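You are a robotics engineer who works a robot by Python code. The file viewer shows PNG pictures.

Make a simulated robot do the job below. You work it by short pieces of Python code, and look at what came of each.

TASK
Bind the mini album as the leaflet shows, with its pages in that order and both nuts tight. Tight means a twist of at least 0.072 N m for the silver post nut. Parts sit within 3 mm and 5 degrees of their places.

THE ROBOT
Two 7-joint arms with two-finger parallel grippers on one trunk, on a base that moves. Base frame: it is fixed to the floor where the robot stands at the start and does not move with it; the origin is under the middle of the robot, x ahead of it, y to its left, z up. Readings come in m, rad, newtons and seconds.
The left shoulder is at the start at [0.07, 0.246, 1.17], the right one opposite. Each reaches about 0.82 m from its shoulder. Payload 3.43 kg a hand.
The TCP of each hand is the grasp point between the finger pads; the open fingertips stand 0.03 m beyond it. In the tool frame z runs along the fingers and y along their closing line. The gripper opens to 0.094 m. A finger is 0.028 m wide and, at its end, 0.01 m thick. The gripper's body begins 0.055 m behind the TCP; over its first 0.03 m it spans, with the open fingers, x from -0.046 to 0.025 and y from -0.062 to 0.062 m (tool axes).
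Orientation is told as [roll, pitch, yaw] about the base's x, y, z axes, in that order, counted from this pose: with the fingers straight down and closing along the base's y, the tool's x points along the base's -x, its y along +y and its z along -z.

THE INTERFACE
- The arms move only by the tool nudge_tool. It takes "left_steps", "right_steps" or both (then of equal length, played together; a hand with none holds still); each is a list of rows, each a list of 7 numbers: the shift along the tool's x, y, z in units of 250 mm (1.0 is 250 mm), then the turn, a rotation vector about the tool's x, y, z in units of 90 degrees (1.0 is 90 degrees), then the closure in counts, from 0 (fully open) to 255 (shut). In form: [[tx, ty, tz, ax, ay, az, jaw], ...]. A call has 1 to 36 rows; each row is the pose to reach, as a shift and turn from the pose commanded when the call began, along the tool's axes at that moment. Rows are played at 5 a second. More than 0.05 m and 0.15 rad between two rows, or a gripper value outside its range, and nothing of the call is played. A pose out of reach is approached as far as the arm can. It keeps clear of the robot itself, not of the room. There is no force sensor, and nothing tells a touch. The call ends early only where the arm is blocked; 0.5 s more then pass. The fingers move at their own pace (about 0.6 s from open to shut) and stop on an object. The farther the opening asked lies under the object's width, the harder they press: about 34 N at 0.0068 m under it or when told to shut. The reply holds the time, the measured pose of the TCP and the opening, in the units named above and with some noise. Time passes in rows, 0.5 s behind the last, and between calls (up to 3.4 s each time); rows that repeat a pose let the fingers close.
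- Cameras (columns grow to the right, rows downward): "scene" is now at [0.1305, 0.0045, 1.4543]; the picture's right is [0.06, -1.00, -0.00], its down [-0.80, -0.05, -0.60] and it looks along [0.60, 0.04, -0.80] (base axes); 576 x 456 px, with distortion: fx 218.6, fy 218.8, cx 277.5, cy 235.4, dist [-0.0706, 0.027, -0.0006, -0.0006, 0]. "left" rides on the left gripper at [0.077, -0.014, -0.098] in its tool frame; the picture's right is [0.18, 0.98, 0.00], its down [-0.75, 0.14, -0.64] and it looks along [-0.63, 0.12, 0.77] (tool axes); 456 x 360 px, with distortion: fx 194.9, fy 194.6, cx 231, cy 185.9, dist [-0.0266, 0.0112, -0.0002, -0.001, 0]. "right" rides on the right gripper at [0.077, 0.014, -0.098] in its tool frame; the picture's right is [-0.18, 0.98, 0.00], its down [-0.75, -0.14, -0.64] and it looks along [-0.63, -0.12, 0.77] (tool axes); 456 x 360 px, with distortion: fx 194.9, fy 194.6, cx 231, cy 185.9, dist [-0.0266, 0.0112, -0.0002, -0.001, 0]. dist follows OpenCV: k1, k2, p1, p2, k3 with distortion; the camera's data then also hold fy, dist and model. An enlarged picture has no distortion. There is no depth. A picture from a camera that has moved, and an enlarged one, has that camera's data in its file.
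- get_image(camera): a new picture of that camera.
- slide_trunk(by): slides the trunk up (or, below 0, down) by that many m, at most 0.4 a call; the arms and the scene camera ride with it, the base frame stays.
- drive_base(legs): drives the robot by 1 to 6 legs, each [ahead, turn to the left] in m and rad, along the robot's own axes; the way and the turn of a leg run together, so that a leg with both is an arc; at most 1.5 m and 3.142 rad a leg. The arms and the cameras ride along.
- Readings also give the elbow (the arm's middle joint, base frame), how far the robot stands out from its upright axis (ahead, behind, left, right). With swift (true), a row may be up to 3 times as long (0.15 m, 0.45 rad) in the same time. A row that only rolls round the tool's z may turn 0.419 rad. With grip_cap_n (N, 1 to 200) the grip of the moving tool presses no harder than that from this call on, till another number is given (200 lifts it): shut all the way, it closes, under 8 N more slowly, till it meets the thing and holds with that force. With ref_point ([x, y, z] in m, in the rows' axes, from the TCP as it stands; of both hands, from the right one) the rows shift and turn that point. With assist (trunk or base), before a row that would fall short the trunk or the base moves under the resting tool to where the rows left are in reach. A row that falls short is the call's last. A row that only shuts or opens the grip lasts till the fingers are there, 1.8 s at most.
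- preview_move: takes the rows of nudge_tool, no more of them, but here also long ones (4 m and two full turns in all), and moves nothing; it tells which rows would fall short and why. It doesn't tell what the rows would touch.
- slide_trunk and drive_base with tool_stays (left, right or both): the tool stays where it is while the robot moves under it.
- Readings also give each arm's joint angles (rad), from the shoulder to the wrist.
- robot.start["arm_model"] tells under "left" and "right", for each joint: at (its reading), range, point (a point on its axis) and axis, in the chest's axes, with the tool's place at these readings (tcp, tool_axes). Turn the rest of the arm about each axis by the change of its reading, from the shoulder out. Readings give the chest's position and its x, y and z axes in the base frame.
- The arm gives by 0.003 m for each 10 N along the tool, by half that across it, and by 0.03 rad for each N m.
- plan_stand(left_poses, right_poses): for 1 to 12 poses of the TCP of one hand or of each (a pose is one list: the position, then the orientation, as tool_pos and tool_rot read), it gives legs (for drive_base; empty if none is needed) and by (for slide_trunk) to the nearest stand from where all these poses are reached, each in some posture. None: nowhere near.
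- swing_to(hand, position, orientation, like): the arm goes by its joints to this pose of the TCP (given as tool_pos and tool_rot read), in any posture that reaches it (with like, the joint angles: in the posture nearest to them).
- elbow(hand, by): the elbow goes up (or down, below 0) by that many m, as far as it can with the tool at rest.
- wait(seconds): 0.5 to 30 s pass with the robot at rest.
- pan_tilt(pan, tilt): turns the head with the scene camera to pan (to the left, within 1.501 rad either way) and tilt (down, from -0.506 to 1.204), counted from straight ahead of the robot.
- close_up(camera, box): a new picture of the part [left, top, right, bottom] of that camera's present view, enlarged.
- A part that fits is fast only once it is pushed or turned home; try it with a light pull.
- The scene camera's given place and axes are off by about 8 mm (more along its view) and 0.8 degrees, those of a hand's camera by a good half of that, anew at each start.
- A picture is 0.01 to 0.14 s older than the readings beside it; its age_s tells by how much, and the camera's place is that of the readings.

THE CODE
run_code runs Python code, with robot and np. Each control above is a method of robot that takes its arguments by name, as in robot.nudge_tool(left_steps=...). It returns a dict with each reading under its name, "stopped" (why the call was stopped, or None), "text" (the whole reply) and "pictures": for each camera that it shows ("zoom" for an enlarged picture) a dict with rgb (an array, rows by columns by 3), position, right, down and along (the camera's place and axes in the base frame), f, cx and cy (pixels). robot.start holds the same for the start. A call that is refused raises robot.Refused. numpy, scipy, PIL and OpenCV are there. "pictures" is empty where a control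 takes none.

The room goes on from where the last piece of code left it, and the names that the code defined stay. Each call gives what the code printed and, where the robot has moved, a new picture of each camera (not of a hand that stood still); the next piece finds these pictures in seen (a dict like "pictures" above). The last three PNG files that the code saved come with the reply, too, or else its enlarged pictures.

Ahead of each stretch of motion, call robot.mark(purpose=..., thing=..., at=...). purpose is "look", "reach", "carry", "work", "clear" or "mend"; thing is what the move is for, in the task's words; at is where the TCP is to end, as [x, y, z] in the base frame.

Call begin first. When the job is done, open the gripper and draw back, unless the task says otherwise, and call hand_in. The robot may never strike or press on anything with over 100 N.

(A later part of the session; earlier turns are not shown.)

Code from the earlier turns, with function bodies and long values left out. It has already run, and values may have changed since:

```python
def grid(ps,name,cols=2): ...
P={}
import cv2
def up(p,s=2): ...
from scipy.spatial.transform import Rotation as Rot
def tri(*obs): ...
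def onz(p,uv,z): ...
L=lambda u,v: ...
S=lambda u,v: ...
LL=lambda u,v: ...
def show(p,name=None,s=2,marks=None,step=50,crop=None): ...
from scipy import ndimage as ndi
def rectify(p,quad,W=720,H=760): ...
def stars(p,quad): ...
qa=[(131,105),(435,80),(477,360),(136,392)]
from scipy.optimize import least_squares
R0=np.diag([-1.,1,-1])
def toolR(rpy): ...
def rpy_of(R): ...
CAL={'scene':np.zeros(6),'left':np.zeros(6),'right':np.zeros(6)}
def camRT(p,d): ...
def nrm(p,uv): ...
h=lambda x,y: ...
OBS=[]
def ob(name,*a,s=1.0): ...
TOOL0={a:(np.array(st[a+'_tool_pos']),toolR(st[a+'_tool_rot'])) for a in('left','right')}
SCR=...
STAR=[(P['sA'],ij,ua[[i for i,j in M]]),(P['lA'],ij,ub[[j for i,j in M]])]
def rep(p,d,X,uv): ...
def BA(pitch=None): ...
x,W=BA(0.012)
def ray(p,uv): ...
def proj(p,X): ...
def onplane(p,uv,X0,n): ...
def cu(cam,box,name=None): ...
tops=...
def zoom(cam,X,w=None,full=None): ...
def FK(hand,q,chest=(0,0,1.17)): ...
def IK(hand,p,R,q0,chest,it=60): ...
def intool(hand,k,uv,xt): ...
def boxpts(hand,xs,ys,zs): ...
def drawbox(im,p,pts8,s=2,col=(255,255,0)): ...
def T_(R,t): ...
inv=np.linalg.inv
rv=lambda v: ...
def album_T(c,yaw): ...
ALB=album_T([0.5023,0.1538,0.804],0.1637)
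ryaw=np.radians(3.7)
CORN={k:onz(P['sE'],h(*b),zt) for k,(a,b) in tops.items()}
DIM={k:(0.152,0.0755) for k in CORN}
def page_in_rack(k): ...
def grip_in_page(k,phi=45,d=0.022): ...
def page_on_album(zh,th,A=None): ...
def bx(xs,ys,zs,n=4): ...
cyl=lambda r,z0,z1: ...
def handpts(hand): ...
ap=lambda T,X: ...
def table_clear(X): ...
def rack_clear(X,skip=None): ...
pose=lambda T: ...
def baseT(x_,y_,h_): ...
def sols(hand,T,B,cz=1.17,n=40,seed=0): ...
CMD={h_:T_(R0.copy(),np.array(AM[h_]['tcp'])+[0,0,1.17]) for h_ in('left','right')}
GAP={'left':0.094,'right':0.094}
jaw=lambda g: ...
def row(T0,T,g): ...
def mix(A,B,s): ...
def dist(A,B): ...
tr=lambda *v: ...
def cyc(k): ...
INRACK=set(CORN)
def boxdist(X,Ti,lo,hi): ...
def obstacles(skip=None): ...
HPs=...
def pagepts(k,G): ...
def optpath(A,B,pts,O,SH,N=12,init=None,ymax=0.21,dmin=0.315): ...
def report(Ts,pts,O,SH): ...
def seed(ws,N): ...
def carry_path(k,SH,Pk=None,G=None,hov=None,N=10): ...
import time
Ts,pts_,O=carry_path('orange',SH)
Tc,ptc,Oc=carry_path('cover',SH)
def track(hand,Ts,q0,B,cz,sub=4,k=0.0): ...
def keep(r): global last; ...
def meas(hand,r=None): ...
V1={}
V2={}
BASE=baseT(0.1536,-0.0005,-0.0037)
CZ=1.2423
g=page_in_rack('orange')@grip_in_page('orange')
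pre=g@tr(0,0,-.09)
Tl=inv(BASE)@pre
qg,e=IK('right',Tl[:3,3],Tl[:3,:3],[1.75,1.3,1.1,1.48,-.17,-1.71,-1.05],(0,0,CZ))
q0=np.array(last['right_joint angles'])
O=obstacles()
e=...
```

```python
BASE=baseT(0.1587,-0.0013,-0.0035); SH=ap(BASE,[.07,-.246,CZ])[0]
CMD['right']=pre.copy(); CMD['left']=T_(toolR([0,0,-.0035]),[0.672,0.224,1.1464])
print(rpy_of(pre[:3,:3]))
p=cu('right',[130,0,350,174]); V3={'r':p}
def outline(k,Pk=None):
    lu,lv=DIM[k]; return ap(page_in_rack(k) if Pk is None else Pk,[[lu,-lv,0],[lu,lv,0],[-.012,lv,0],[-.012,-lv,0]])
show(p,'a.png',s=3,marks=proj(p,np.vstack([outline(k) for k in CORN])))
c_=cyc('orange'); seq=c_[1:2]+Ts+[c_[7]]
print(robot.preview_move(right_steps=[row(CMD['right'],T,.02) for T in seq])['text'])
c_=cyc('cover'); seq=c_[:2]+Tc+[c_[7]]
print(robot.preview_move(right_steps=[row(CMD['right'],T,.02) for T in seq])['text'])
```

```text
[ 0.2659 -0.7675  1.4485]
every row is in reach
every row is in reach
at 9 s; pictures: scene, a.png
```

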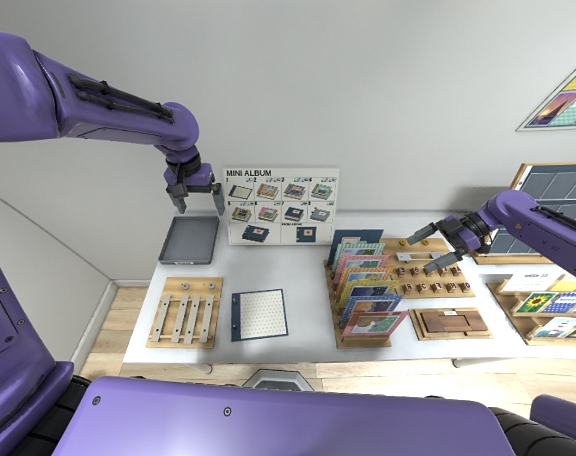

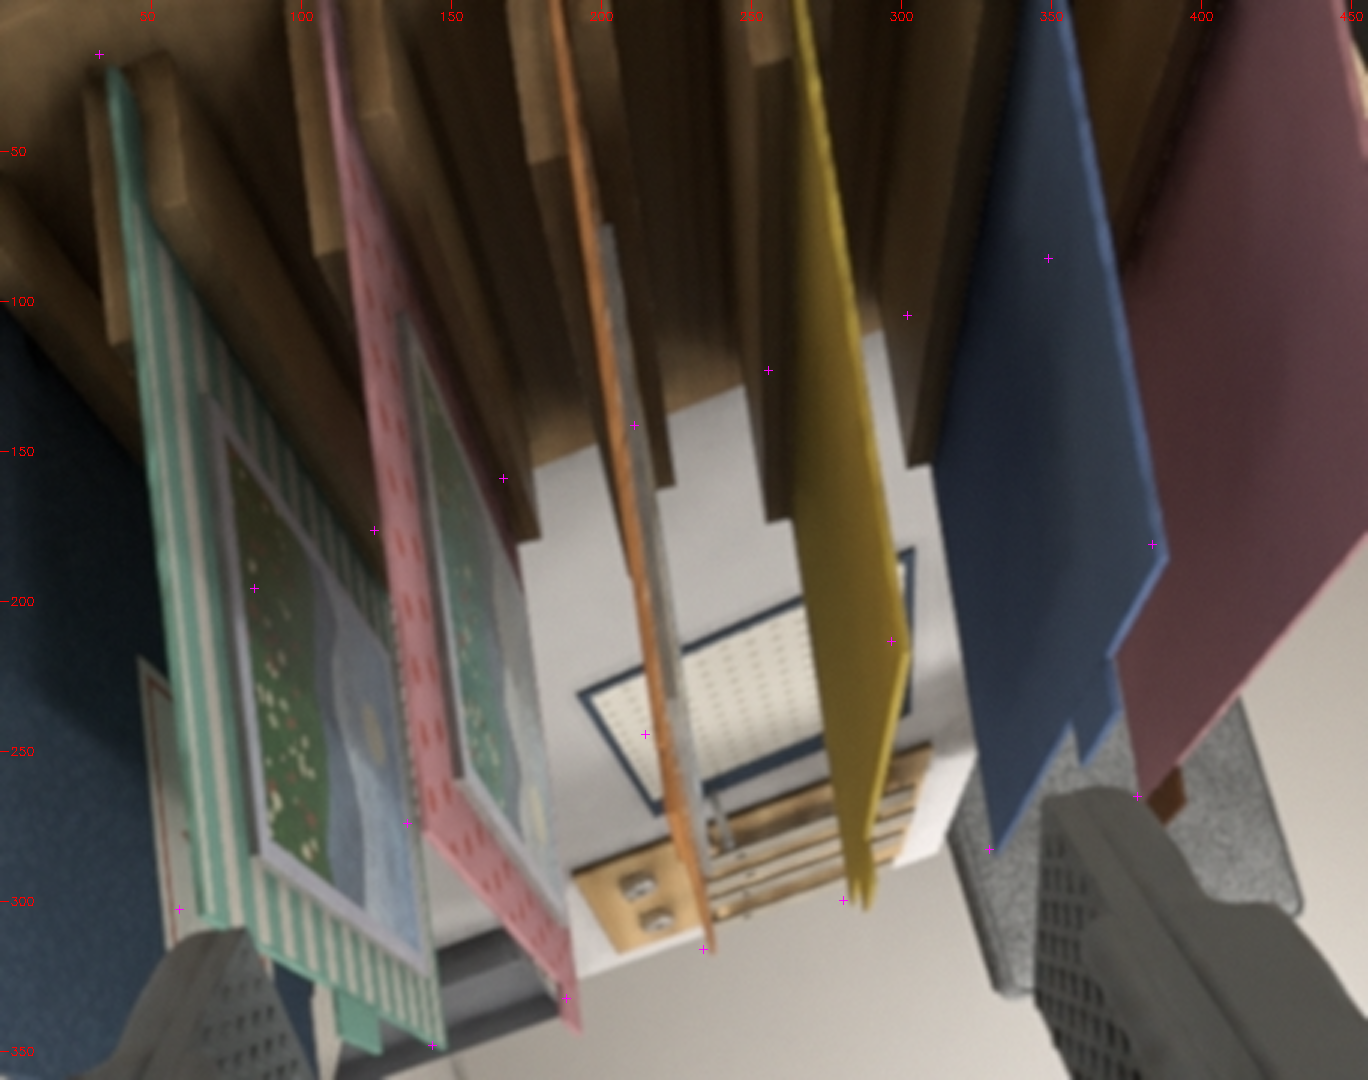

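```python
V3['r']['t']=3
V3['s']=zoom('scene',ap(ALB,[.075,0,0])[0],70); V3['s']['t']=3
V3['lN']=zoom('left',[.59,.30,.82],120); V3['lN']['t']=3
PAPER=np.array([[.0185,.0745,0],[.1615,.0745,0],[.1615,-.0745,0],[.0185,-.0745,0]])
PAPER=ap(inv(ALB),np.array([onz(P['sA'],q,0.804) for q in qa])); print(PAPER)
def starobs(p):
    r_,u_,_=stars(p,proj(p,ap(ALB,PAPER)))
    ij_=np.array([[round((a[0]-30)/30)/2,-round((a[1]-80)/62)] for a in r_])
    e=r_-np.c_[ij_[:,0]*60+29.5,-ij_[:,1]*62+80]; ok=np.linalg.norm(e-np.median(e,0),axis=1)<6
    print(len(r_),ok.sum(),np.median(e,0)); return (p,ij_[ok][::3],u_[ok][::3])
STAR=[(a,b[::3],c[::3]) for a,b,c in STAR[:2]]+[starobs(p) for p in(V1['s'],V1['l'],V2['s'],V3['s'])]
h3=lambda x,y:((x+.5)/3-.5,(y+.5)/3-.5)
def ob2(name,p,uv,s=1.0): OBS.append((p,name,np.array(uv,float),s))
for k,(a,b) in tops.items(): ob2(k+'TL',P['sE'],h(*a)); ob2(k+'TR',P['sE'],h(*b))
for k,(a,b) in {'cover':((190,92),(738,90)),'green':((222,248),(755,246)),'pink':((251,377),(806,374)),'orange':((283,516),(861,513)),'yellow':((316,664),(920,661)),'blue':((355,830),(983,826))}.items():
    ob2(k+'TL',V2['sR'],h(*a)); ob2(k+'TR',V2['sR'],h(*b))
for n,q in {'greenTR':(205,916),'pinkTR':(431,832),'yellowTR':(911,654),'blueTR':(1170,556),'greenTL':(446,1048),'pinkTL':(581,1031),'blueTL':(999,855),'yellowTL':(856,903),'orangeTL':(715,952),'bcFR':(577,693),'bcFL':(655,815),'bcNR':(914,547),'nut1':(637,884),'nut2':(656,919)}.items(): ob2(n,V3['r'],h3(*q),1.0)
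ob2('bcFR',P['sA'],(445,70));ob2('bcFL',P['sA'],(68,101));ob2('bcNR',P['sA'],(493,372));ob2('bcFR',P['lA'],L(723,324));ob2('bcFL',P['lA'],L(993,331))
ob2('bcFR',V1['s'],(473,58));ob2('bcNR',V1['s'],(522,379));ob2('bcFR',V1['l'],L(702,305));ob2('bcNR',V1['l'],L(605,2))
ob2('blueTR',V2['rR'],(177,288),1.5); ob2('yellowTR',V2['rR2'],(155,122),1.5); ob2('spot',V2['rR'],(308,496-454),1.5); ob2('spot',V2['sR2'],h(650,562)); ob2('rackNL',V2['sR2'],h(223,806)); ob2('rackNR',V2['sR2'],h(836,801))
ob2('nut1',V2['lN'],(703-576,131)); ob2('nut2',V2['lN'],(899-576,153))
def blob(p,uv,r=14,thr=0.5):
    g=p['rgb'].astype(float).mean(2); u,v=np.round(uv).astype(int); s=g[max(v-r,0):v+r+1,max(u-r,0):u+r+1]
    bg=np.median(np.r_[s[0],s[-1],s[:,0],s[:,-1]]); m=s<s.min()+(bg-s.min())*thr
    lab,n=ndi.label(m); k=lab[np.unravel_index(s.argmin(),s.shape)]; m=ndi.binary_fill_holes(lab==k)
    c=ndi.center_of_mass(m); return np.array([c[1]+max(u-r,0),c[0]+max(v-r,0)])
for n in [n for n in W if n[0]=='s' and n[1].isdigit()]+['nut1','nut2']: ob2(n,V2['sB'],blob(V2['sB'],proj(V2['sB'],W[n]),12 if n[0]=='s' else 9,.75))
for n in('nut1','nut2'): ob2(n,V3['lN'],blob(V3['lN'],proj(V3['lN'],W[n]),16))
ob2('postF',P['sP'],(289,222),1.5);ob2('postF',P['lP'],(782-576,216),1.5); OBS[:]=[o for o in OBS if not(o[1] in('postF','postN') and o[3]==1.5 and o[0] is not P['sP'] and o[0] is not P['lP'])]
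def BA2():
    cnt={}
    for o in OBS: cnt[o[1]]=cnt.get(o[1],0)+1
    names=sorted(n for n in cnt if cnt[n]>1); idx={n:i for i,n in enumerate(names)}; obs=[o for o in OBS if o[1] in idx]
    X0=np.array([tri(*[(o[0],o[2]) for o in obs if o[1]==n])[0] for n in names])
    views=sorted({(o[0]['cam'],o[0]['t']) for o in obs}|{(s[0]['cam'],s[0]['t']) for s in STAR}); vi={v:i for i,v in enumerate(views)}; nv=len(views)
    pre_={}
    def prep(p):
        if id(p) not in pre_: pre_[id(p)]=camRT(p,np.zeros(6))
        return pre_[id(p)]
    items=[(p,prep(p),vi[(p['cam'],p['t'])],idx[n],nrm(p,uv).reshape(2),p['f']/s) for p,n,uv,s in obs]
    x0=np.r_[np.concatenate([CAL[c] for c in('scene','left','right')]),0.5626,0.1416,0.8036,0.1637,0.012,0.012,0.0238,0.039,0.0214,-0.0647,np.zeros(6*nv),X0.ravel()]
    ci={'scene':0,'left':1,'right':2}
    def f(x):
        C=x[:18].reshape(3,6); N_=x[28:28+6*nv].reshape(-1,6); X=x[28+6*nv:].reshape(-1,3)
        D=np.array([C[ci[v[0]]]+N_[i] for i,v in enumerate(views)]); DR=Rot.from_rotvec(D[:,3:]).as_matrix()
        def cam(p,Xw):
            R,t=prep(p); i=vi[(p['cam'],p['t'])]; c=((np.atleast_2d(Xw)-t)@R-D[i,:3])@DR[i]; return c[:,:2]/c[:,2:]
        r=[C[0]/[.006,.006,.01,.01,.01,.01],C[1]/[.0033,.0033,.005,.006,.006,.006],C[2]/[.0033,.0033,.005,.006,.006,.006]]
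        for i,v in enumerate(views): r.append(N_[i]/(np.array([.0008]*3+[.0018]*3)*(2.5 if v[1]==2 else 1)))
        ax,ay,az,yaw,a,b=x[18:24]; U=np.array([np.sin(yaw),-np.cos(yaw),0]); V=np.array([np.cos(yaw),np.sin(yaw),0])
        for p,ij_,uv in STAR: r.append(((cam(p,np.array([ax,ay,az])+ij_[:,:1]*a*U+ij_[:,1:]*b*V)-nrm(p,uv))*p['f']/.5).ravel())
        r.append([(a-.012)/5e-5,(b-.012)/5e-5])
        for p,_,_,j,n,w in items: r.append((cam(p,X[j])[0]-n)*w)
        for k,uv,hand,sg,inner in SCR:
            t,R=TOOL0[hand]; r.append((cam(P[k],t+R@[x[24],sg*x[26 if inner else 25],x[27]])[0]-nrm(P[k],uv).reshape(2))*P[k]['f']/2.5)
        zs=np.array([X[idx[n]][2] for n in names if n[0]=='s' and n[1].isdigit()]); r.append((zs-zs.mean())/0.0003)
        for a_,b_ in(('nut1','nut2'),('rackNL','rackNR'),('pi1','pi2'),('holderNL','holderFL')): r.append([(X[idx[a_]][2]-X[idx[b_]][2])/.0005])
        r.append([(X[idx[n]][2]-az)/.0004 for n in('bcFR','bcFL','bcNR')])
        return np.concatenate(r)
    s=least_squares(f,x0,x_scale=0.01,loss='soft_l1',f_scale=2,max_nfev=15)
    sd=np.sqrt(np.diag(np.linalg.inv(s.jac.T@s.jac)))
    print('cost',s.cost,len(s.fun)); print(s.x[:18].reshape(3,6)); print(sd[:18].reshape(3,6)); print('album',s.x[18:22],s.x[22:24]*1000,sd[18:24]*1000,'screw',s.x[24:28])
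    for v in views: print(v,s.x[28:28+6*nv].reshape(-1,6)[vi[v]]*1000)
    return s.x,{n:s.x[28+6*nv:].reshape(-1,3)[idx[n]] for n in names}
t0=time.time(); x2,W2=BA2(); print(time.time()-t0)
for n in W2:
    if n[-2:] in('TR','TL') or n[:2] in('bc','nu','po','s1'): print(n,W2[n],W2[n]-W[n] if n in W else (W2[n]-CORN[n[:-2]] if n[-2:]=='TR' else ''))
```

```text
[[ 0.0161  0.0728  0.    ]
 [ 0.1602  0.0725  0.    ]
 [ 0.1598 -0.0746  0.    ]
 [ 0.016  -0.0744  0.    ]]
127 127 [-0.7922 -1.0952]
127 127 [ 7.134 -2.006]
127 127 [ 0.7883 -0.7482]
127 127 [ 0.5676 -1.5575]
Traceback (most recent call last):
  File "code24", line 66, in <module>
    t0=time.time(); x2,W2=BA2(); print(time.time()-t0)
                          ~~~^^
  File "code24", line 36, in BA2
    views=sorted({(o[0]['cam'],o[0]['t']) for o in obs}|{(s[0]['cam'],s[0]['t']) for s in STAR}); vi={v:i for i,v in enumerate(views)}; nv=len(views)
                               ~~~~^^^^^
KeyError: 't'
at 9 s; pictures: 092_zoom.png, 094_zoom.png
```

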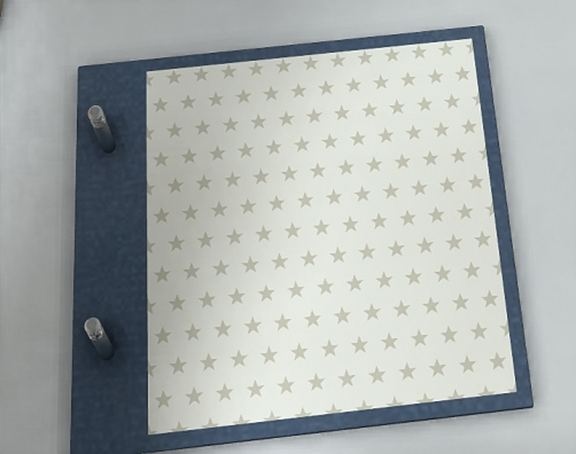

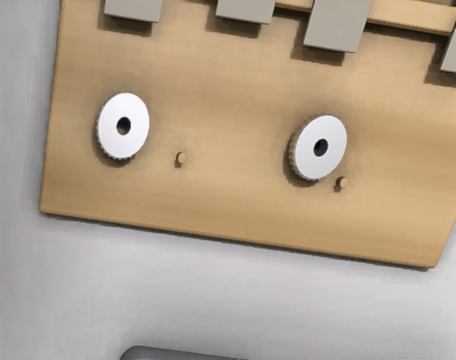

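```python
for k in P: P[k].setdefault('t',0)
t0=time.time(); x2,W2=BA2(); print(time.time()-t0)
for n in W2:
    if n[-2:] in('TR','TL') or n[:2] in('bc','nu','po','s1'): print(n,W2[n],W2[n]-W[n] if n in W else (W2[n]-CORN[n[:-2]] if n[-2:]=='TR' else ''))
```

```text
cost 47.79352748471738 899
[[-0.0034  0.0029 -0.01    0.0132  0.0062 -0.002 ]
 [-0.0002 -0.0023  0.0005 -0.0003 -0.0012 -0.0057]
 [-0.0026  0.0017 -0.0015 -0.0102  0.0032 -0.0093]]
[[0.0012 0.002  0.0017 0.0017 0.0017 0.0013]
 [0.0007 0.0019 0.0015 0.0021 0.0019 0.0016]
 [0.0007 0.002  0.0013 0.002  0.0022 0.0023]]
album [0.5608 0.1411 0.8055 0.1633] [11.9815 11.9765] [1.3489 0.4185 2.0001 1.2017 0.0191 0.0217] screw [ 0.0251  0.0391  0.0215 -0.0655]
('left', 0) [-0.5911 -0.307  -0.0051  0.0992 -0.8538 -0.5664]
('left', 1) [ 0.5233 -0.0712 -0.1522  0.515   0.7087 -0.0348]
('left', 2) [-0.4093  0.6514  0.726  -2.0701 -0.345  -1.1722]
('left', 3) [ 0.1081  0.1421  0.0564 -0.3152  0.0806  0.3192]
('right', 0) [-0.1479  0.275  -0.0262  0.2353  0.0047 -0.2906]
('right', 2) [ 0.7119  0.1608 -0.8239  0.1169  2.3015 -2.0436]
('right', 3) [-0.1073 -0.1999  0.1169 -0.9888 -0.0868 -0.0527]
('scene', 0) [ 0.0151 -0.0882  0.1679  0.1715  0.0595 -0.1666]
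('scene', 1) [ 0.0005 -0.1209 -0.0222  0.0005  0.1412 -0.0172]
('scene', 2) [-0.2726  0.8957 -0.1816  1.1542  0.1789  0.0472]
('scene', 3) [-0.0299  0.1186 -0.1742  0.0014 -0.0367  0.1119]
9.822158336639404
bcFL [0.5756 0.1794 0.8054] 
bcFR [0.6047 0.0032 0.8053] 
bcNR [ 0.4487 -0.0227  0.8051] 
blueTL [ 0.5122 -0.1757  0.9816] 
blueTR [ 0.5219 -0.3269  0.9811] [-0.002   0.0006  0.0016]
coverTL [ 0.7288 -0.1574  0.9954] 
coverTR [ 0.7383 -0.3164  0.996 ] [-0.003   0.0008  0.0024]
greenTL [ 0.6832 -0.1643  0.9815] 
greenTR [ 0.693  -0.3156  0.9814] [-0.0024  0.0004  0.0018]
nut1 [0.596  0.2534 0.8208] [-0.0013 -0.0004  0.0005]
nut2 [0.5868 0.3457 0.8208] [-0.0013 -0.0006  0.0005]
orangeTL [ 0.5977 -0.1702  0.9812] 
orangeTR [ 0.6062 -0.3205  0.9827] [-0.0033  0.0012  0.0031]
pinkTL [ 0.6393 -0.1666  0.9832] 
pinkTR [ 0.6501 -0.3186  0.9813] [-0.0022  0.0004  0.0018]
po1 [ 0.4473 -0.2008  0.8714] [-0.0014  0.      0.0014]
po2 [ 0.4543 -0.3105  0.8715] [-0.0013  0.0001  0.0014]
po3 [ 0.4719 -0.3092  0.9653] [-0.0015  0.0002  0.0014]
postF [0.5421 0.1599 0.8435] [-0.0017 -0.0009  0.0036]
s1 far [0.5264 0.2444 0.8226] [-0.0017 -0.0007  0.0017]
s1 near [0.4426 0.2387 0.8226] [-0.0015 -0.0006  0.0017]
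yellowTL [ 0.5553 -0.1729  0.9815] 
yellowTR [ 0.5652 -0.3246  0.9812] [-0.0019  0.0003  0.0016]
at 9 s; pictures: none, as the robot has not moved
```

```python
for i,c in enumerate(('scene','left','right')): CAL[c]=x2[6*i:6*i+6].copy()
sh=np.array([-.0018,-.0005,.0017])
ALB=album_T([0.5006,0.1532,0.8055],0.1633)
for k in CORN: CORN[k]=CORN[k]+[-.0022,.0004,.0017]
CORN['cover']=np.array([0.7385,-0.3165,0.9958])
W.update(W2)
def strip_T(i):
    a,b=W['s%d far'%i],W['s%d near'%i]; return T_(rv([0,0,np.arctan2(*(a-b)[[1,0]])]),(a+b)/2)   # top face centre, x along strip
GS=T_(R0,[0,0,0.024])   # tool in strip frame: tips 6 mm under the top face
def resample(ws,n=None,vmax=.04,wmax=.13,ease=(1,1)):
    d=np.array([max(dist(a,b)[0]/vmax,dist(a,b)[1]/wmax,1e-6) for a,b in zip(ws,ws[1:])]); L_=np.r_[0,np.cumsum(d)]
    def prof(n):
        t=(np.arange(n)+.5); v=np.ones(n); k=max(1,min(4,n/2))
        if ease[0]: v=np.minimum(v,(t+.3)/k)
        if ease[1]: v=np.minimum(v,(n-t+.1)/k)
        return v
    if n is None:
        n=2
        while prof(n).sum()<L_[-1]: n+=1
    v=prof(n); S_=np.cumsum(v)/v.sum()*L_[-1]; out=[]
    for s in S_:
        i=int(np.clip(np.searchsorted(L_,s)-1,0,len(d)-1)); out.append(mix(ws[i],ws[i+1],min(1,(s-L_[i])/d[i])))
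    return out
def bez(ws,m=24):
    out=[]
    for s in np.linspace(0,1,m):
        c=list(ws)
        while len(c)>1: c=[mix(a,b,s) for a,b in zip(c,c[1:])]
        out.append(c[0])
    return out
def mkrows(hand,Ts,gs,n):
    gs=[gs]*len(Ts) if np.isscalar(gs) else list(gs)
    Ts=list(Ts)+[Ts[-1]]*(n-len(Ts)); gs=gs+[gs[-1]]*(n-len(gs))
    return [row(CMD[hand],T,g_) for T,g_ in zip(Ts,gs)],Ts[-1],gs[-1]
def go(left=None,right=None,preview=False,**kw):
    a={k:v for k,v in(('left',left),('right',right)) if v is not None}; n=max(len(v[0]) for v in a.values())
    R_={k:mkrows(k,*v,n) for k,v in a.items()}; args={k+'_steps':v[0] for k,v in R_.items()}
    pv=robot.preview_move(**args)['text']
    if preview or 'every row is in reach' not in pv: print('PREVIEW',n,pv); 
    if preview: return
    if 'every row is in reach' not in pv: raise RuntimeError('not in reach')
    r=keep(robot.nudge_tool(**args,**kw))
    for k,v in R_.items():
        CMD[k]=v[1]; GAP[k]=v[2]; D=inv(CMD[k])@meas(k)
        print(k,'at',np.array(r[k+'_tool_pos']),'err mm',((meas(k)[:3,3]-CMD[k][:3,3])*1000).round(1),'mrad',(CMD[k][:3,:3]@Rot.from_matrix(D[:3,:3]).as_rotvec()*1000).round(0),'gap',r[k+'_finger_gap'],'q',np.round(r[k+'_joint angles'],2))
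    print('rows',n,'t',r['time_s'],'stopped',r['stopped'],'chest',r['chest position'])
    if r['stopped']: print(r['text']); raise RuntimeError('stopped')
    return r
def mark(purpose,thing,T): robot.mark(purpose=purpose,thing=thing,at=[round(float(v),4) for v in T[:3,3]])
g=page_in_rack('orange')@tr(0,0,.001)@grip_in_page('orange',d=.021)
gl=strip_T(1)@GS
Ll=resample(bez([CMD['left'],tr(0.02,0,.09)@gl,tr(0,0,.03)@gl]))
Rr=resample([CMD['right'],g@tr(0,0,-.035)],n=9)
mark('reach','orange page and first spacer strip',g)
go(left=(Ll,.034),right=(Rr,.018))
```

```text
left at [0.4849 0.2434 0.8755] err mm [ 0.4  1.8 -1.1] mrad [-1. -0. -7.] gap 0.0339 q [ 2.25 -0.01  0.    2.3  -0.09  0.06  0.14]
right at [ 0.6157 -0.3526  1.0109] err mm [ 0.5 -0.6 -0.9] mrad [ 4.  2. -1.] gap 0.0183 q [ 1.78  1.28  1.03  1.52 -0.17 -1.65 -1.09]
rows 12 t 11.7 stopped None chest [0.1589, -0.0012, 1.2423]
at 12 s; pictures: scene, right, left
```

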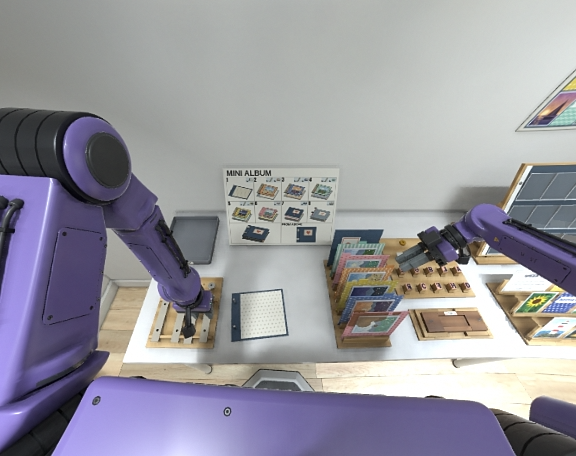

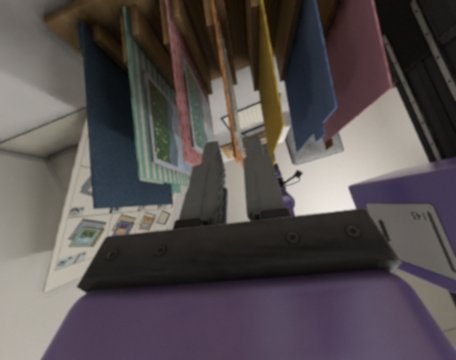

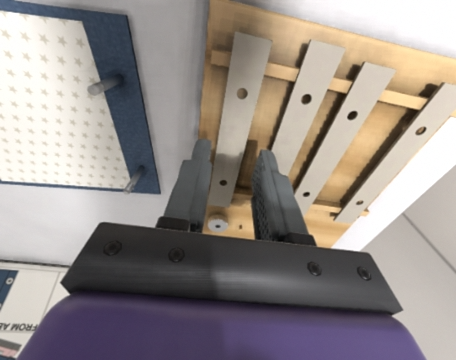

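```python
V4={'lA':cu('left',[0,0,240,190]),'lB':cu('left',[190,60,390,218]),'r':cu('right',[175,90,295,185]),'s':zoom('scene',ap(ALB,[.07,0,0])[0],76)}
POST=lambda A=None:ap(ALB if A is None else A,[[0,.042,.038],[0,-.042,.038]])
V4['pF']=zoom('left',POST()[0]-[0,0,.012],60); V4['pN']=zoom('left',POST()[1]-[0,0,.012],60)
V4['sP']=zoom('scene',POST().mean(0),45)
for k in V4: V4[k]['t']=4
hs=np.array([W[n] for n in W if n[0]=='s' and n[1].isdigit()])
tipR=ap(CMD['right'],[[0,0,.03],[0,0,.065]])
grid([show(V4['lA'],s=1,marks=proj(V4['lA'],np.vstack([POST(),ap(ALB,PAPER)]))),show(V4['lB'],s=1,marks=proj(V4['lB'],hs)),show(V4['r'],s=1,marks=proj(V4['r'],np.vstack([outline('orange'),tipR]))),show(V4['s'],s=1,marks=proj(V4['s'],POST()))],'a.png')
grid([show(V4[k],marks=proj(V4[k],np.vstack([POST(),POST()-[0,0,.038]]))) for k in('pF','pN')],'b.png')
show(V4['sP'],'c.png',marks=proj(V4['sP'],np.vstack([POST(),POST()-[0,0,.038]])))
```

```text
at 12 s; pictures: a.png, b.png, c.png
```

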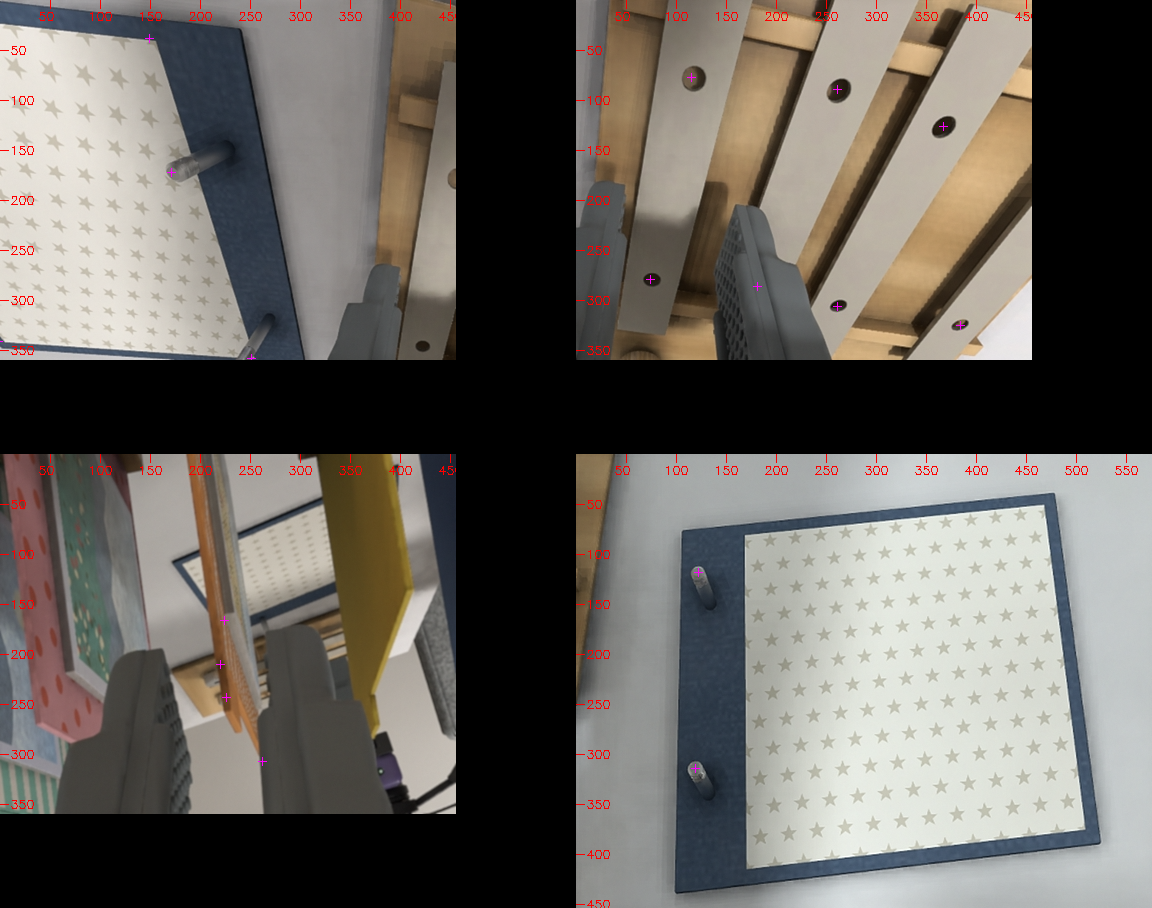

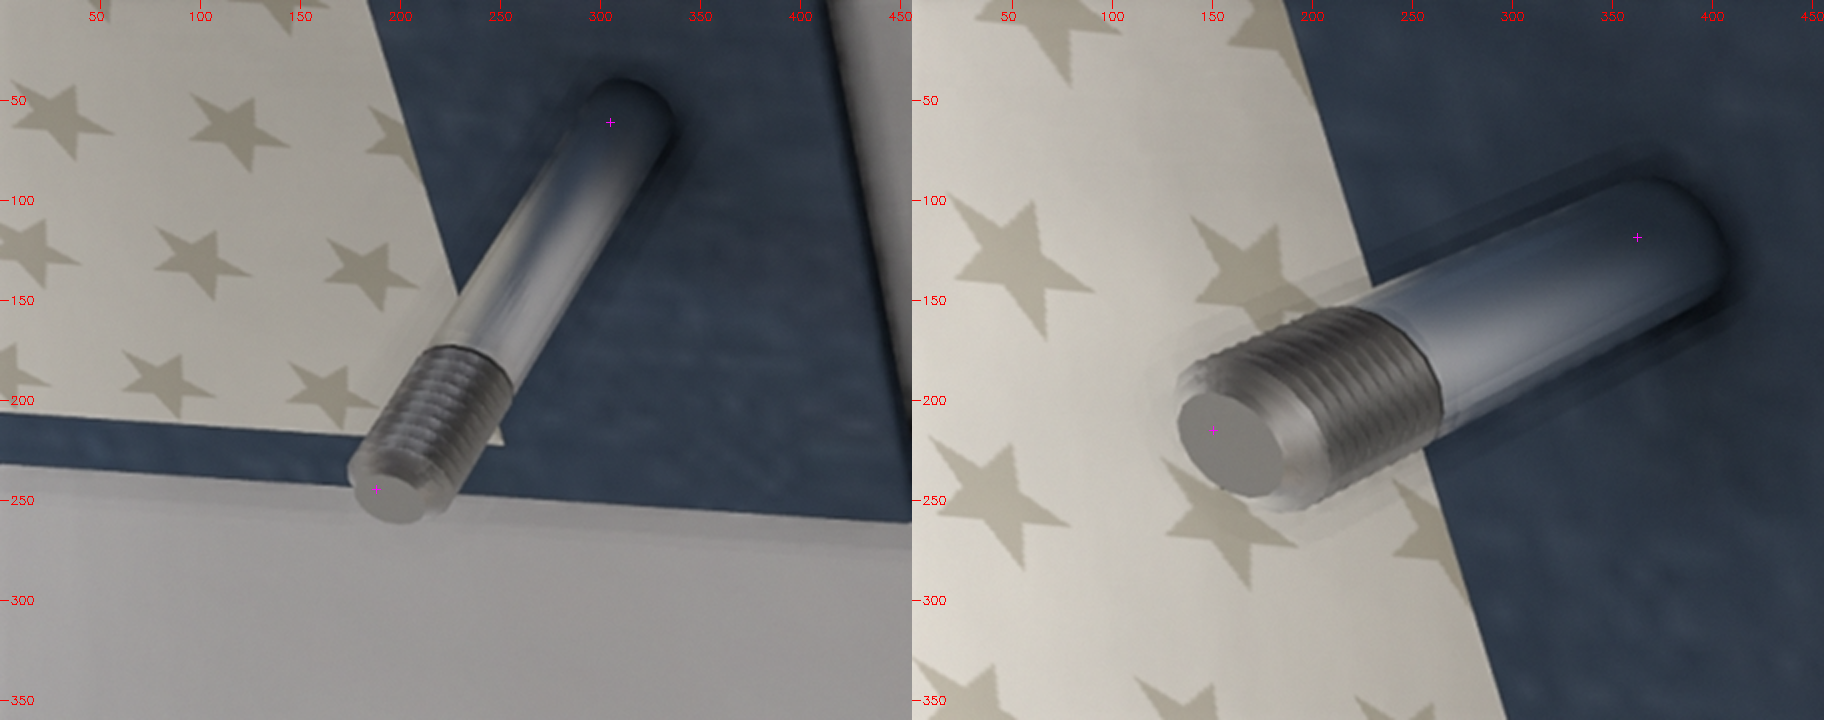

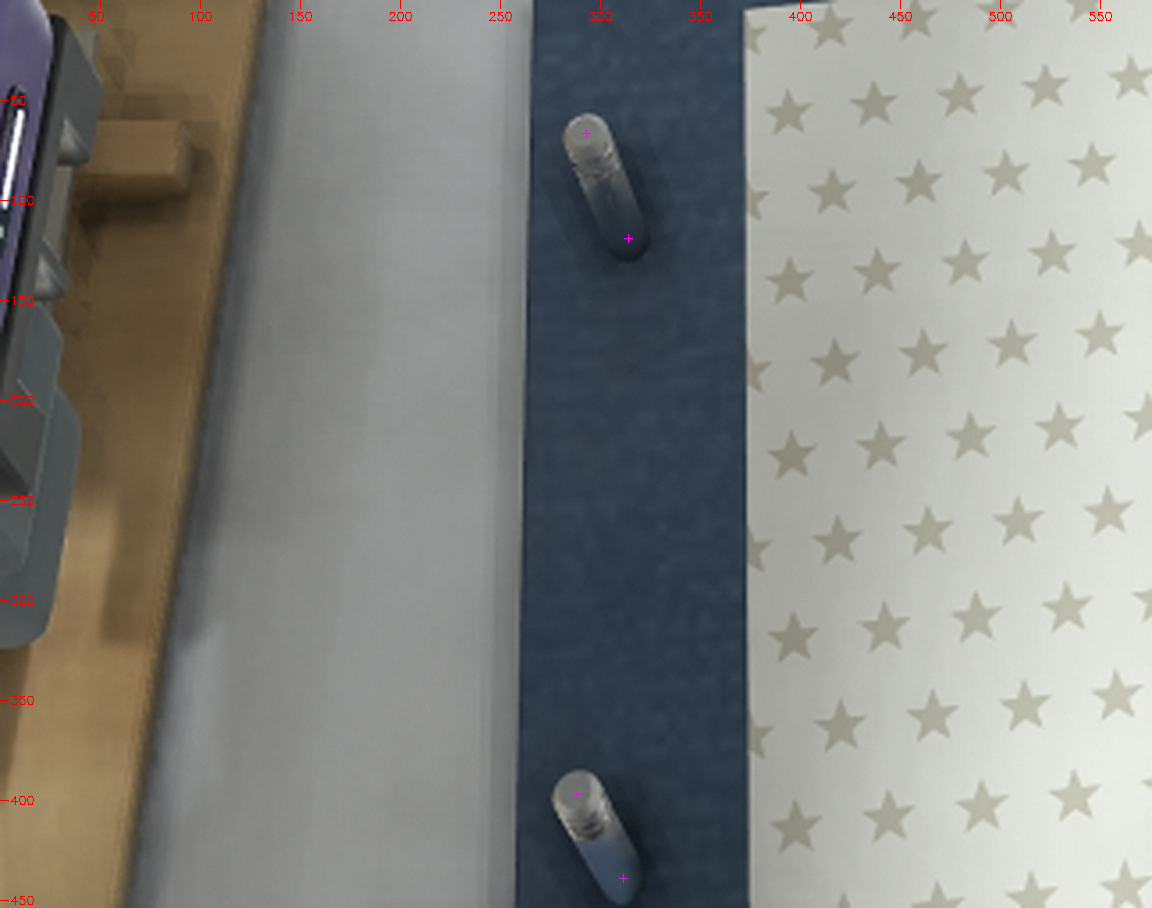

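```python
pF=tri((V4['pF'],h(391,496)),(V4['sP'],h(587,131))); pN=tri((V4['pN'],h(1231-912,444)),(V4['sP'],h(577,792))); print(pF,pN,POST())
Ll=resample([CMD['left'],gl],n=6); Rr=resample([CMD['right'],g],n=6)
mark('reach','orange page and first spacer strip',g)
go(left=(Ll+[gl]*2,[.034]*7+[0]),right=(Rr+[g]*2,[.018]*7+[0]))
V5={'r':cu('right',[175,90,295,185]),'s':zoom('scene',g[:3,3]+[0,.02,-.02],60),'l':cu('left',[150,20,350,178])}
grid(list(V5.values()),'a.png')
```

```text
(array([0.5428, 0.1603, 0.8428]), [0.0003, 0.0003]) (array([0.4597, 0.1466, 0.8429]), [0.0001, 0.0001]) [[0.542  0.16   0.8435]
 [0.4592 0.1464 0.8435]]
left at [0.4837 0.2406 0.8457] err mm [-0.8 -1.  -0.9] mrad [1. 2. 5.] gap 0.0229 q [ 2.13 -0.02  0.    2.24 -0.1   0.12  0.13]
right at [ 0.6103 -0.3259  0.988 ] err mm [1.3 1.7 0.5] mrad [ 3. -5. -3.] gap 0.0014 q [ 1.74  1.27  1.01  1.57 -0.22 -1.52 -1.14]
rows 8 t 13.8 stopped None chest [0.1592, -0.0011, 1.2423]
at 14 s; pictures: scene, right, left, a.png
```

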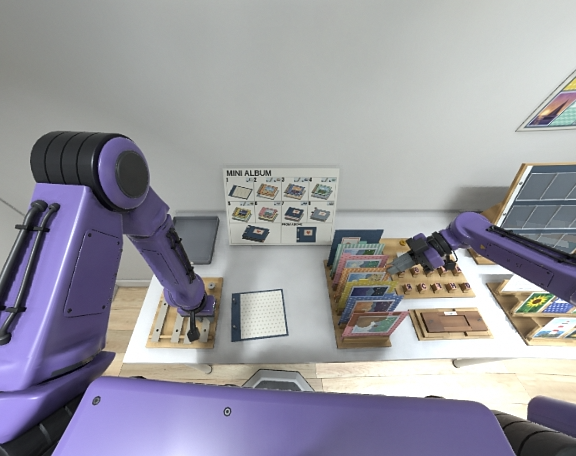

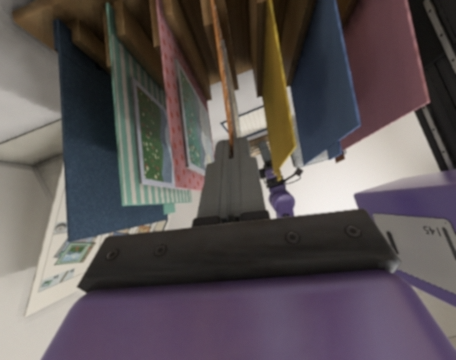

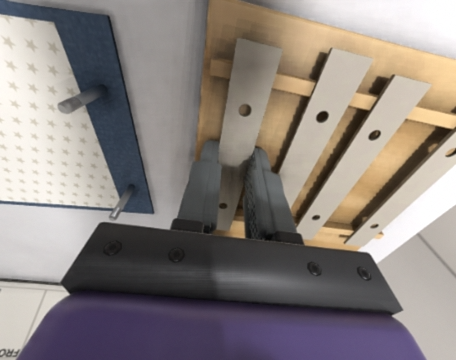

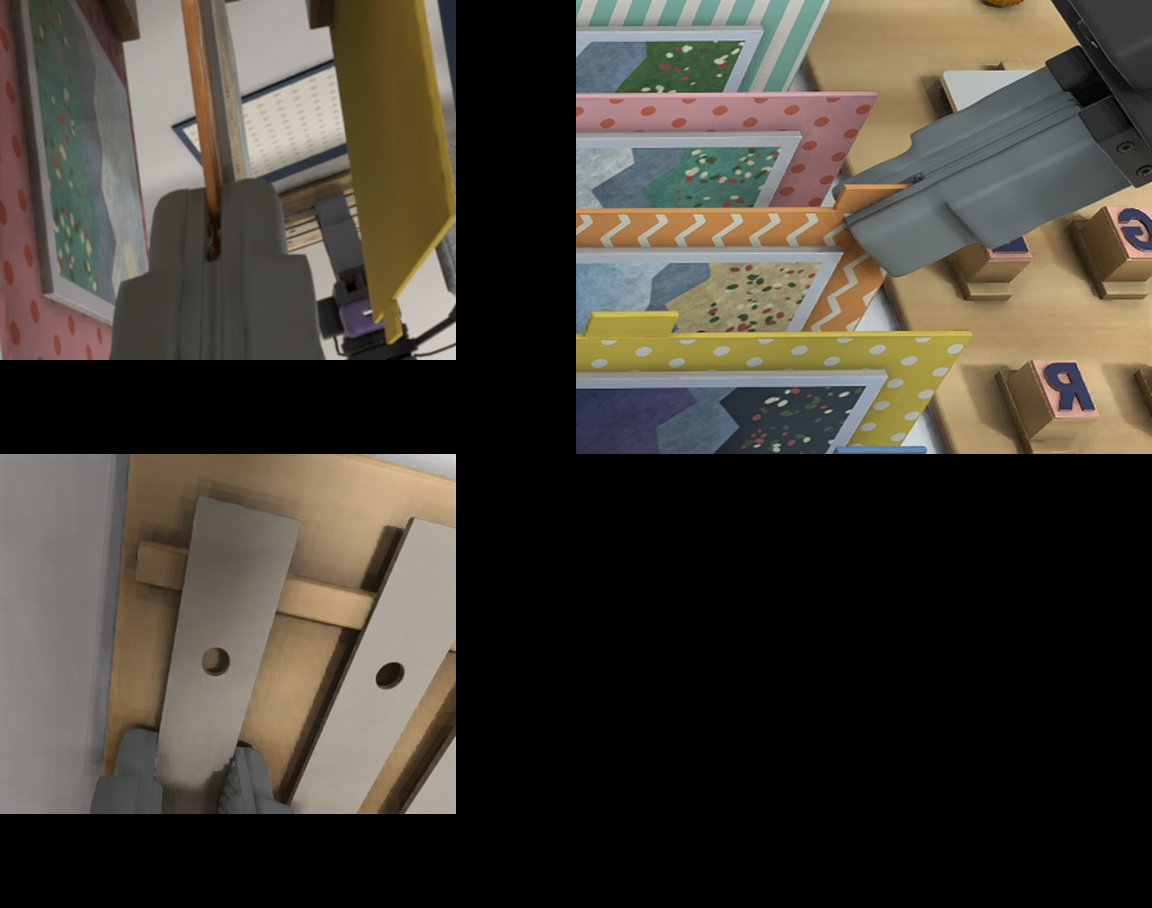

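```python
PF,PN=pF[0],pN[0]
ALB=album_T([*((PF+PN)/2)[:2],0.8055],np.arctan2(*(PF-PN)[[1,0]])); print(ALB[:3,3],np.arctan2(*(PF-PN)[[1,0]]))
PH=0.0374
POST=lambda A=None:ap(ALB if A is None else A,[[0,.042,PH],[0,-.042,PH]])
OBSL=T_(toolR([0,0,.1]),[.502,.25,.905])
Pk=page_in_rack('orange')@tr(0,0,.001); G=grip_in_page('orange',d=.021)
l1=Pk@tr(.05,0,0)@G
mark('carry','orange page',page_on_album(.05,10)@G)
go(left=(resample(bez([CMD['left'],tr(0,0,.04)@CMD['left'],OBSL]),n=7),0),right=(resample([CMD['right'],l1],n=7),0))
def lookposts(tag):
    d={'pF':zoom('left',POST()[0],64),'pN':zoom('left',POST()[1],64),'sP':zoom('scene',POST().mean(0),48),'l':cu('left',[0,0,456,360])}
    return d
V6=lookposts(0)
grid([show(V6[k],s=1,marks=proj(V6[k],POST())) for k in V6],'a.png')
```

```text
[0.5012 0.1535 0.8055] 0.16387873228448369
left at [0.5023 0.2502 0.9057] err mm [0.3 0.2 0.7] mrad [ 0.  0. -2.] gap 0.0229 q [ 2.36  0.02 -0.01  2.3  -0.05 -0.07  0.17]
right at [ 0.6205 -0.3277  1.035 ] err mm [ 2.1 -0.7 -1.6] mrad [ 3.  2. -3.] gap 0.0013 q [ 1.85  1.27  1.02  1.58 -0.17 -1.63 -1.01]
rows 7 t 15.7 stopped None chest [0.1586, -0.0012, 1.2423]
at 16 s; pictures: scene, right, left, a.png
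```

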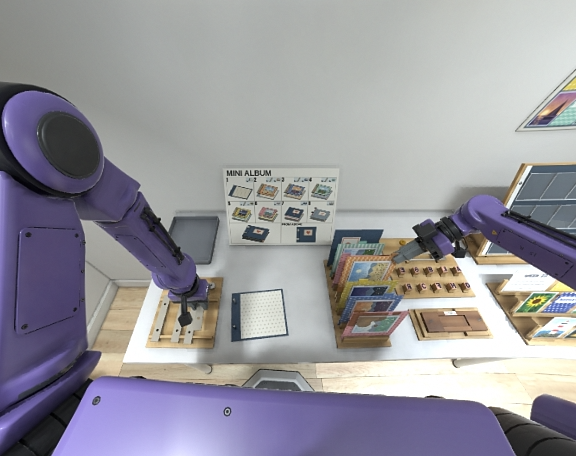

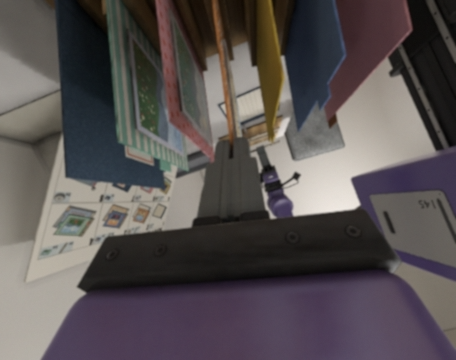

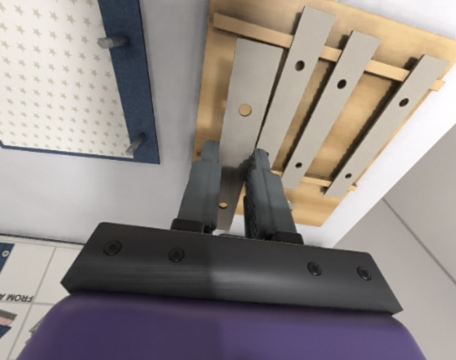

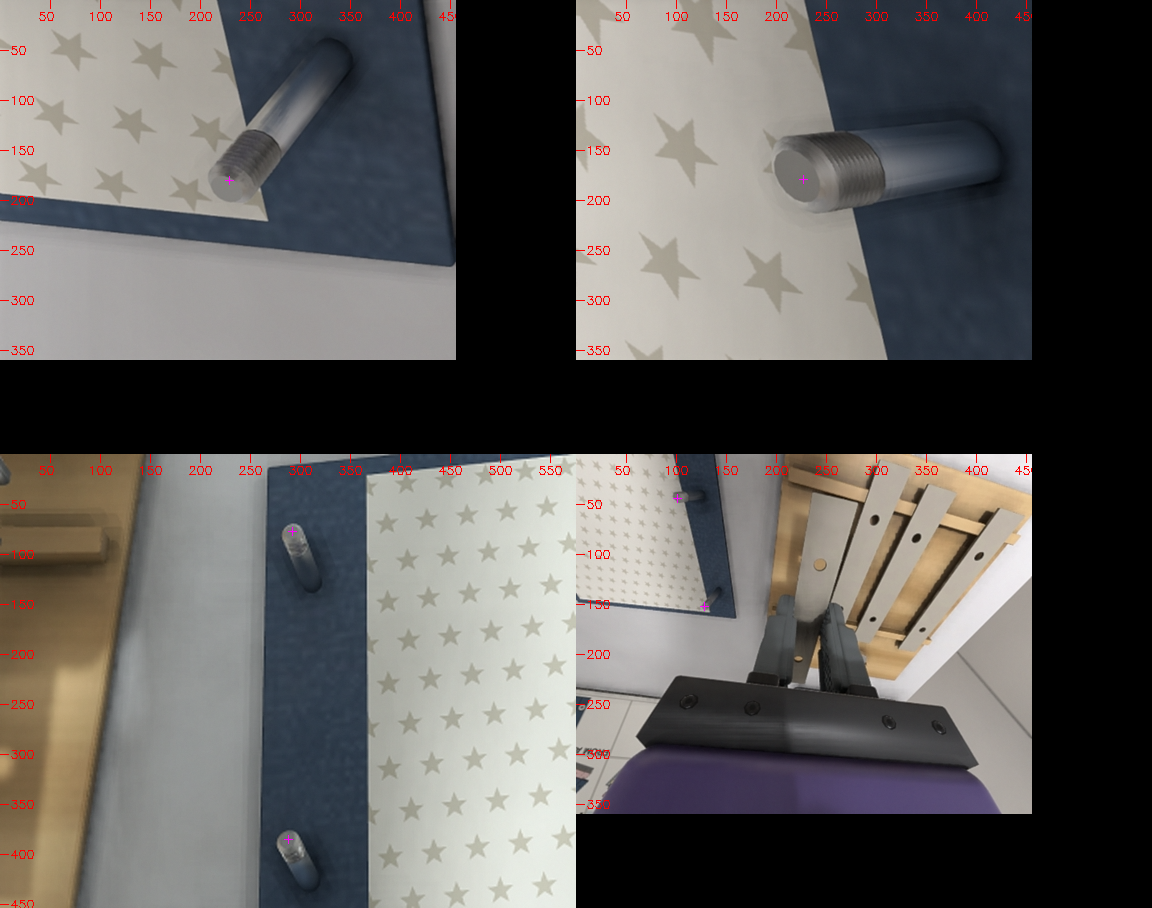

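```python
def patch(p,C,R,half=.008,res=.00005):
    n=int(half/res); a=np.arange(-n,n+1)*res; X,Y=np.meshgrid(a,a)
    uv=proj(p,C+X.reshape(-1,1)*R[:,0]+Y.reshape(-1,1)*R[:,1]).astype(np.float32).reshape(2*n+1,2*n+1,2)
    return cv2.remap(p['rgb'],uv[...,0],uv[...,1],cv2.INTER_CUBIC,borderMode=cv2.BORDER_REPLICATE),n
def circle(p,C,R,rad,search=.003,dr=.00025,uniform=None,res=.00005,arc=None):
    im,n=patch(p,C,R,rad+search+.002,res); g_=ndi.gaussian_filter(im.astype(float),(1.5,1.5,0))
    ang=np.linspace(0,2*np.pi,48,endpoint=False) if arc is None else arc; m=int(search/res)
    def S(r_,a): 
        dx,dy=int(round(r_/res*np.cos(a))),int(round(r_/res*np.sin(a))); return g_[n-m+dy:n+m+1+dy,n-m+dx:n+m+1+dx]
    sc=0
    for a in ang: sc=sc+np.sqrt(np.linalg.norm(S(rad+dr,a)-S(rad-dr,a),axis=2)+1)
    if uniform=='in':
        st_=np.array([S(rad-dr,a) for a in ang]); sc=sc-len(ang)*.7*np.sqrt(np.linalg.norm(st_-np.median(st_,0),axis=3)+1).mean(0)
    if uniform=='out':
        for a in ang: sc=sc-.9*np.sqrt(np.linalg.norm(S(rad+dr,a)-S(rad+3.5*dr,a),axis=2)+1)
    sc=ndi.gaussian_filter(sc,1); j,i=np.unravel_index(sc.argmax(),sc.shape)
    X=C+(i-m)*res*R[:,0]+(j-m)*res*R[:,1]; uv=proj(p,X)
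    vis=im.copy()
    for a in np.linspace(0,2*np.pi,24,endpoint=False): cv2.circle(vis,(int(round(n+i-m+rad/res*np.cos(a))),int(round(n+j-m+rad/res*np.sin(a)))),1,(255,0,255),-1)
    return uv,X,cv2.resize(vis,(280,280),interpolation=cv2.INTER_AREA)
I3=np.eye(3)
def findposts(d):
    out={};vis=[]
    for k,i in(('pF',0),('pN',1)):
        a=circle(d[k],POST()[i],I3,.0018,.002,.0002,'in'); b=circle(d['sP'],POST()[i],I3,.0018,.0012,.0003,'in'); vis+=[a[2],b[2]]
        X,e=tri((d[k],a[0]),(d['sP'],b[0])); print(k,'left',(a[1]-POST()[i])[:2]*1000,'scene',(b[1]-POST()[i])[:2]*1000,'tri',X,e); out[k]=(a[1],b[1],X)
    return out,vis
po,vis=findposts(V6); grid(vis,'a.png',4)
hov=page_on_album(.054,10)@G
Tp,ptp,Op=carry_path('orange',SH,Pk,G,hov); report(Tp,ptp,Op,SH)
Rr=resample(Tp,vmax=.04,wmax=.135); print(len(Rr)); go(right=(Rr,0),preview=True)
```

```text
pF left [ 1.55 -0.55] scene [-0.05  0.95] tri [0.5419 0.1608 0.8456] [0.0003, 0.0003]
pN left [ 0.  -0.7] scene [0.   0.85] tri [0.4593 0.147  0.845 ] [0.0001, 0.0001]
[ 0.618 -0.327  1.037] w 0.480 pages 0.017 [0.068 0.025 0.321 0.222] ymax -0.170
[ 0.61  -0.271  1.048] w 0.448 pages 0.028 [0.08  0.037 0.258 0.227] ymax -0.105
[ 0.605 -0.216  1.053] w 0.417 pages 0.030 [0.086 0.043 0.204 0.221] ymax -0.045
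[ 0.599 -0.164  1.054] w 0.391 pages 0.031 [0.089 0.052 0.154 0.215] ymax 0.008
[ 0.591 -0.116  1.048] w 0.370 pages 0.036 [0.088 0.091 0.108 0.208] ymax 0.057
[ 0.582 -0.072  1.037] w 0.351 pages 0.028 [0.083 0.142 0.066 0.195] ymax 0.102
[ 0.572 -0.033  1.019] w 0.334 pages 0.041 [0.073 0.165 0.04  0.176] ymax 0.145
[ 0.559 -0.004  0.996] w 0.321 pages 0.047 [0.064 0.16  0.023 0.155] ymax 0.176
[0.54  0.013 0.97 ] w 0.314 pages 0.028 [0.056 0.148 0.012 0.14 ] ymax 0.192
[0.514 0.014 0.945] w 0.315 pages 0.028 [0.055 0.114 0.011 0.14 ] ymax 0.191
[0.482 0.003 0.917] w 0.330 pages 0.036 [0.055 0.07  0.012 0.164] ymax 0.187
[ 0.446 -0.014  0.887] w 0.358 pages 0.050 [0.041 0.041 0.014 0.195] ymax 0.178
21
PREVIEW 21 every row is in reach
at 16 s; pictures: scene, a.png
```

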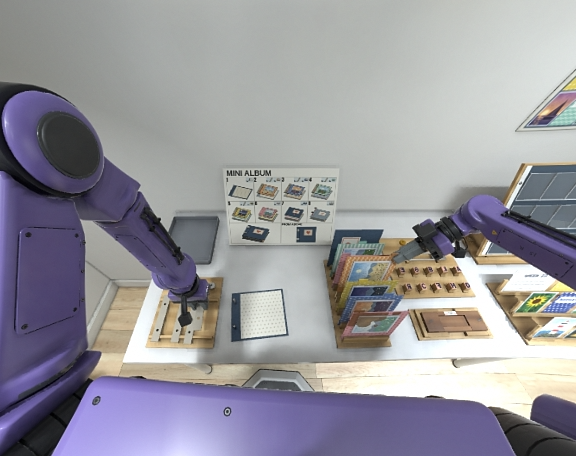

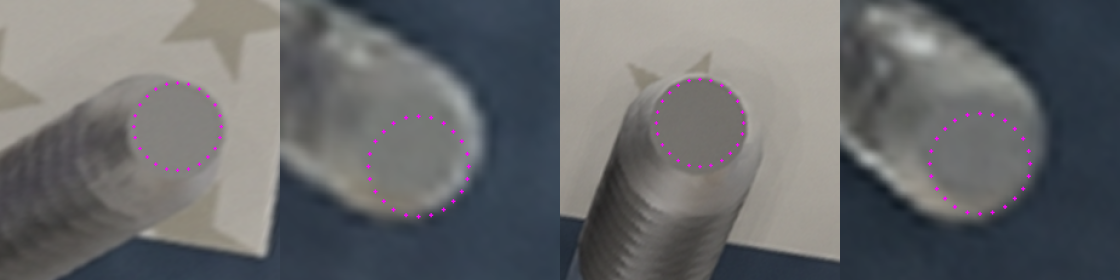

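```python
def obstacles(skip=None):
    O=[]
    for k in INRACK:
        if k==skip: continue
        O.append((inv(page_in_rack(k)),np.array([-.025,-DIM[k][1]-.002,-.002]),np.array([DIM[k][0]+(.012 if k!='cover' else 0),DIM[k][1]+.002,.005]),.032))
    O.append((inv(T_(rv([0,0,ryaw]),[0.376,-0.05,0.802])),np.array([0,-1.2,-.04]),np.array([.7,.52,0]),.03))
    O.append((inv(T_(rv([0,0,ryaw]),[0.417,-0.1724,0.802])),np.array([0,-.17,-.02]),np.array([.32,0,.043]),.022))
    O.append((inv(ALB),np.array([-.013,-.08,-.02]),np.array([.013,.08,.038]),.028))
    O.append((inv(T_(rv([0,0,ryaw])@rv([0,.45,0]),[.775,0.03,.8])),np.array([0,-.22,0]),np.array([.1,.22,.34]),.04))
    return O
Tp,ptp,Op=carry_path('orange',SH,Pk,G,tr(0.003,0,.014)@hov); report(Tp,ptp,Op,SH)
Rr=resample(Tp+[hov],vmax=.036,wmax=.125)
mark('carry','orange page',hov)
go(right=(Rr,0))
```

```text
[ 0.618 -0.327  1.037] w 0.480 pages 0.017 [0.066 0.023 0.321 0.222] ymax -0.170
[ 0.613 -0.272  1.052] w 0.443 pages 0.029 [0.083 0.04  0.258 0.217] ymax -0.102
[ 0.611 -0.22   1.058] w 0.406 pages 0.031 [0.091 0.048 0.209 0.2  ] ymax -0.044
[ 0.607 -0.172  1.057] w 0.376 pages 0.032 [0.094 0.058 0.167 0.183] ymax 0.004
[ 0.603 -0.126  1.05 ] w 0.352 pages 0.039 [0.092 0.099 0.131 0.167] ymax 0.047
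[ 0.598 -0.084  1.037] w 0.335 pages 0.031 [0.084 0.151 0.103 0.149] ymax 0.086
[ 0.591 -0.046  1.02 ] w 0.323 pages 0.043 [0.076 0.168 0.079 0.129] ymax 0.123
[ 0.579 -0.016  1.   ] w 0.316 pages 0.048 [0.07  0.157 0.048 0.113] ymax 0.153
[0.561 0.004 0.977] w 0.314 pages 0.030 [0.067 0.149 0.028 0.106] ymax 0.171
[0.532 0.008 0.955] w 0.314 pages 0.029 [0.069 0.117 0.027 0.116] ymax 0.174
[0.493 0.    0.929] w 0.325 pages 0.036 [0.069 0.076 0.028 0.152] ymax 0.178
[ 0.449 -0.014  0.901] w 0.346 pages 0.050 [0.053 0.047 0.028 0.198] ymax 0.178
right at [ 0.4442 -0.0128  0.8874] err mm [-1.7  1.   0.4] mrad [ 1.  2. -2.] gap 0.0013 q [ 1.36  0.32  0.41  2.13 -1.59  1.7   0.1 ]
rows 22 t 20.5 stopped None chest [0.1588, -0.0002, 1.2421]
at 21 s; pictures: scene, right
```

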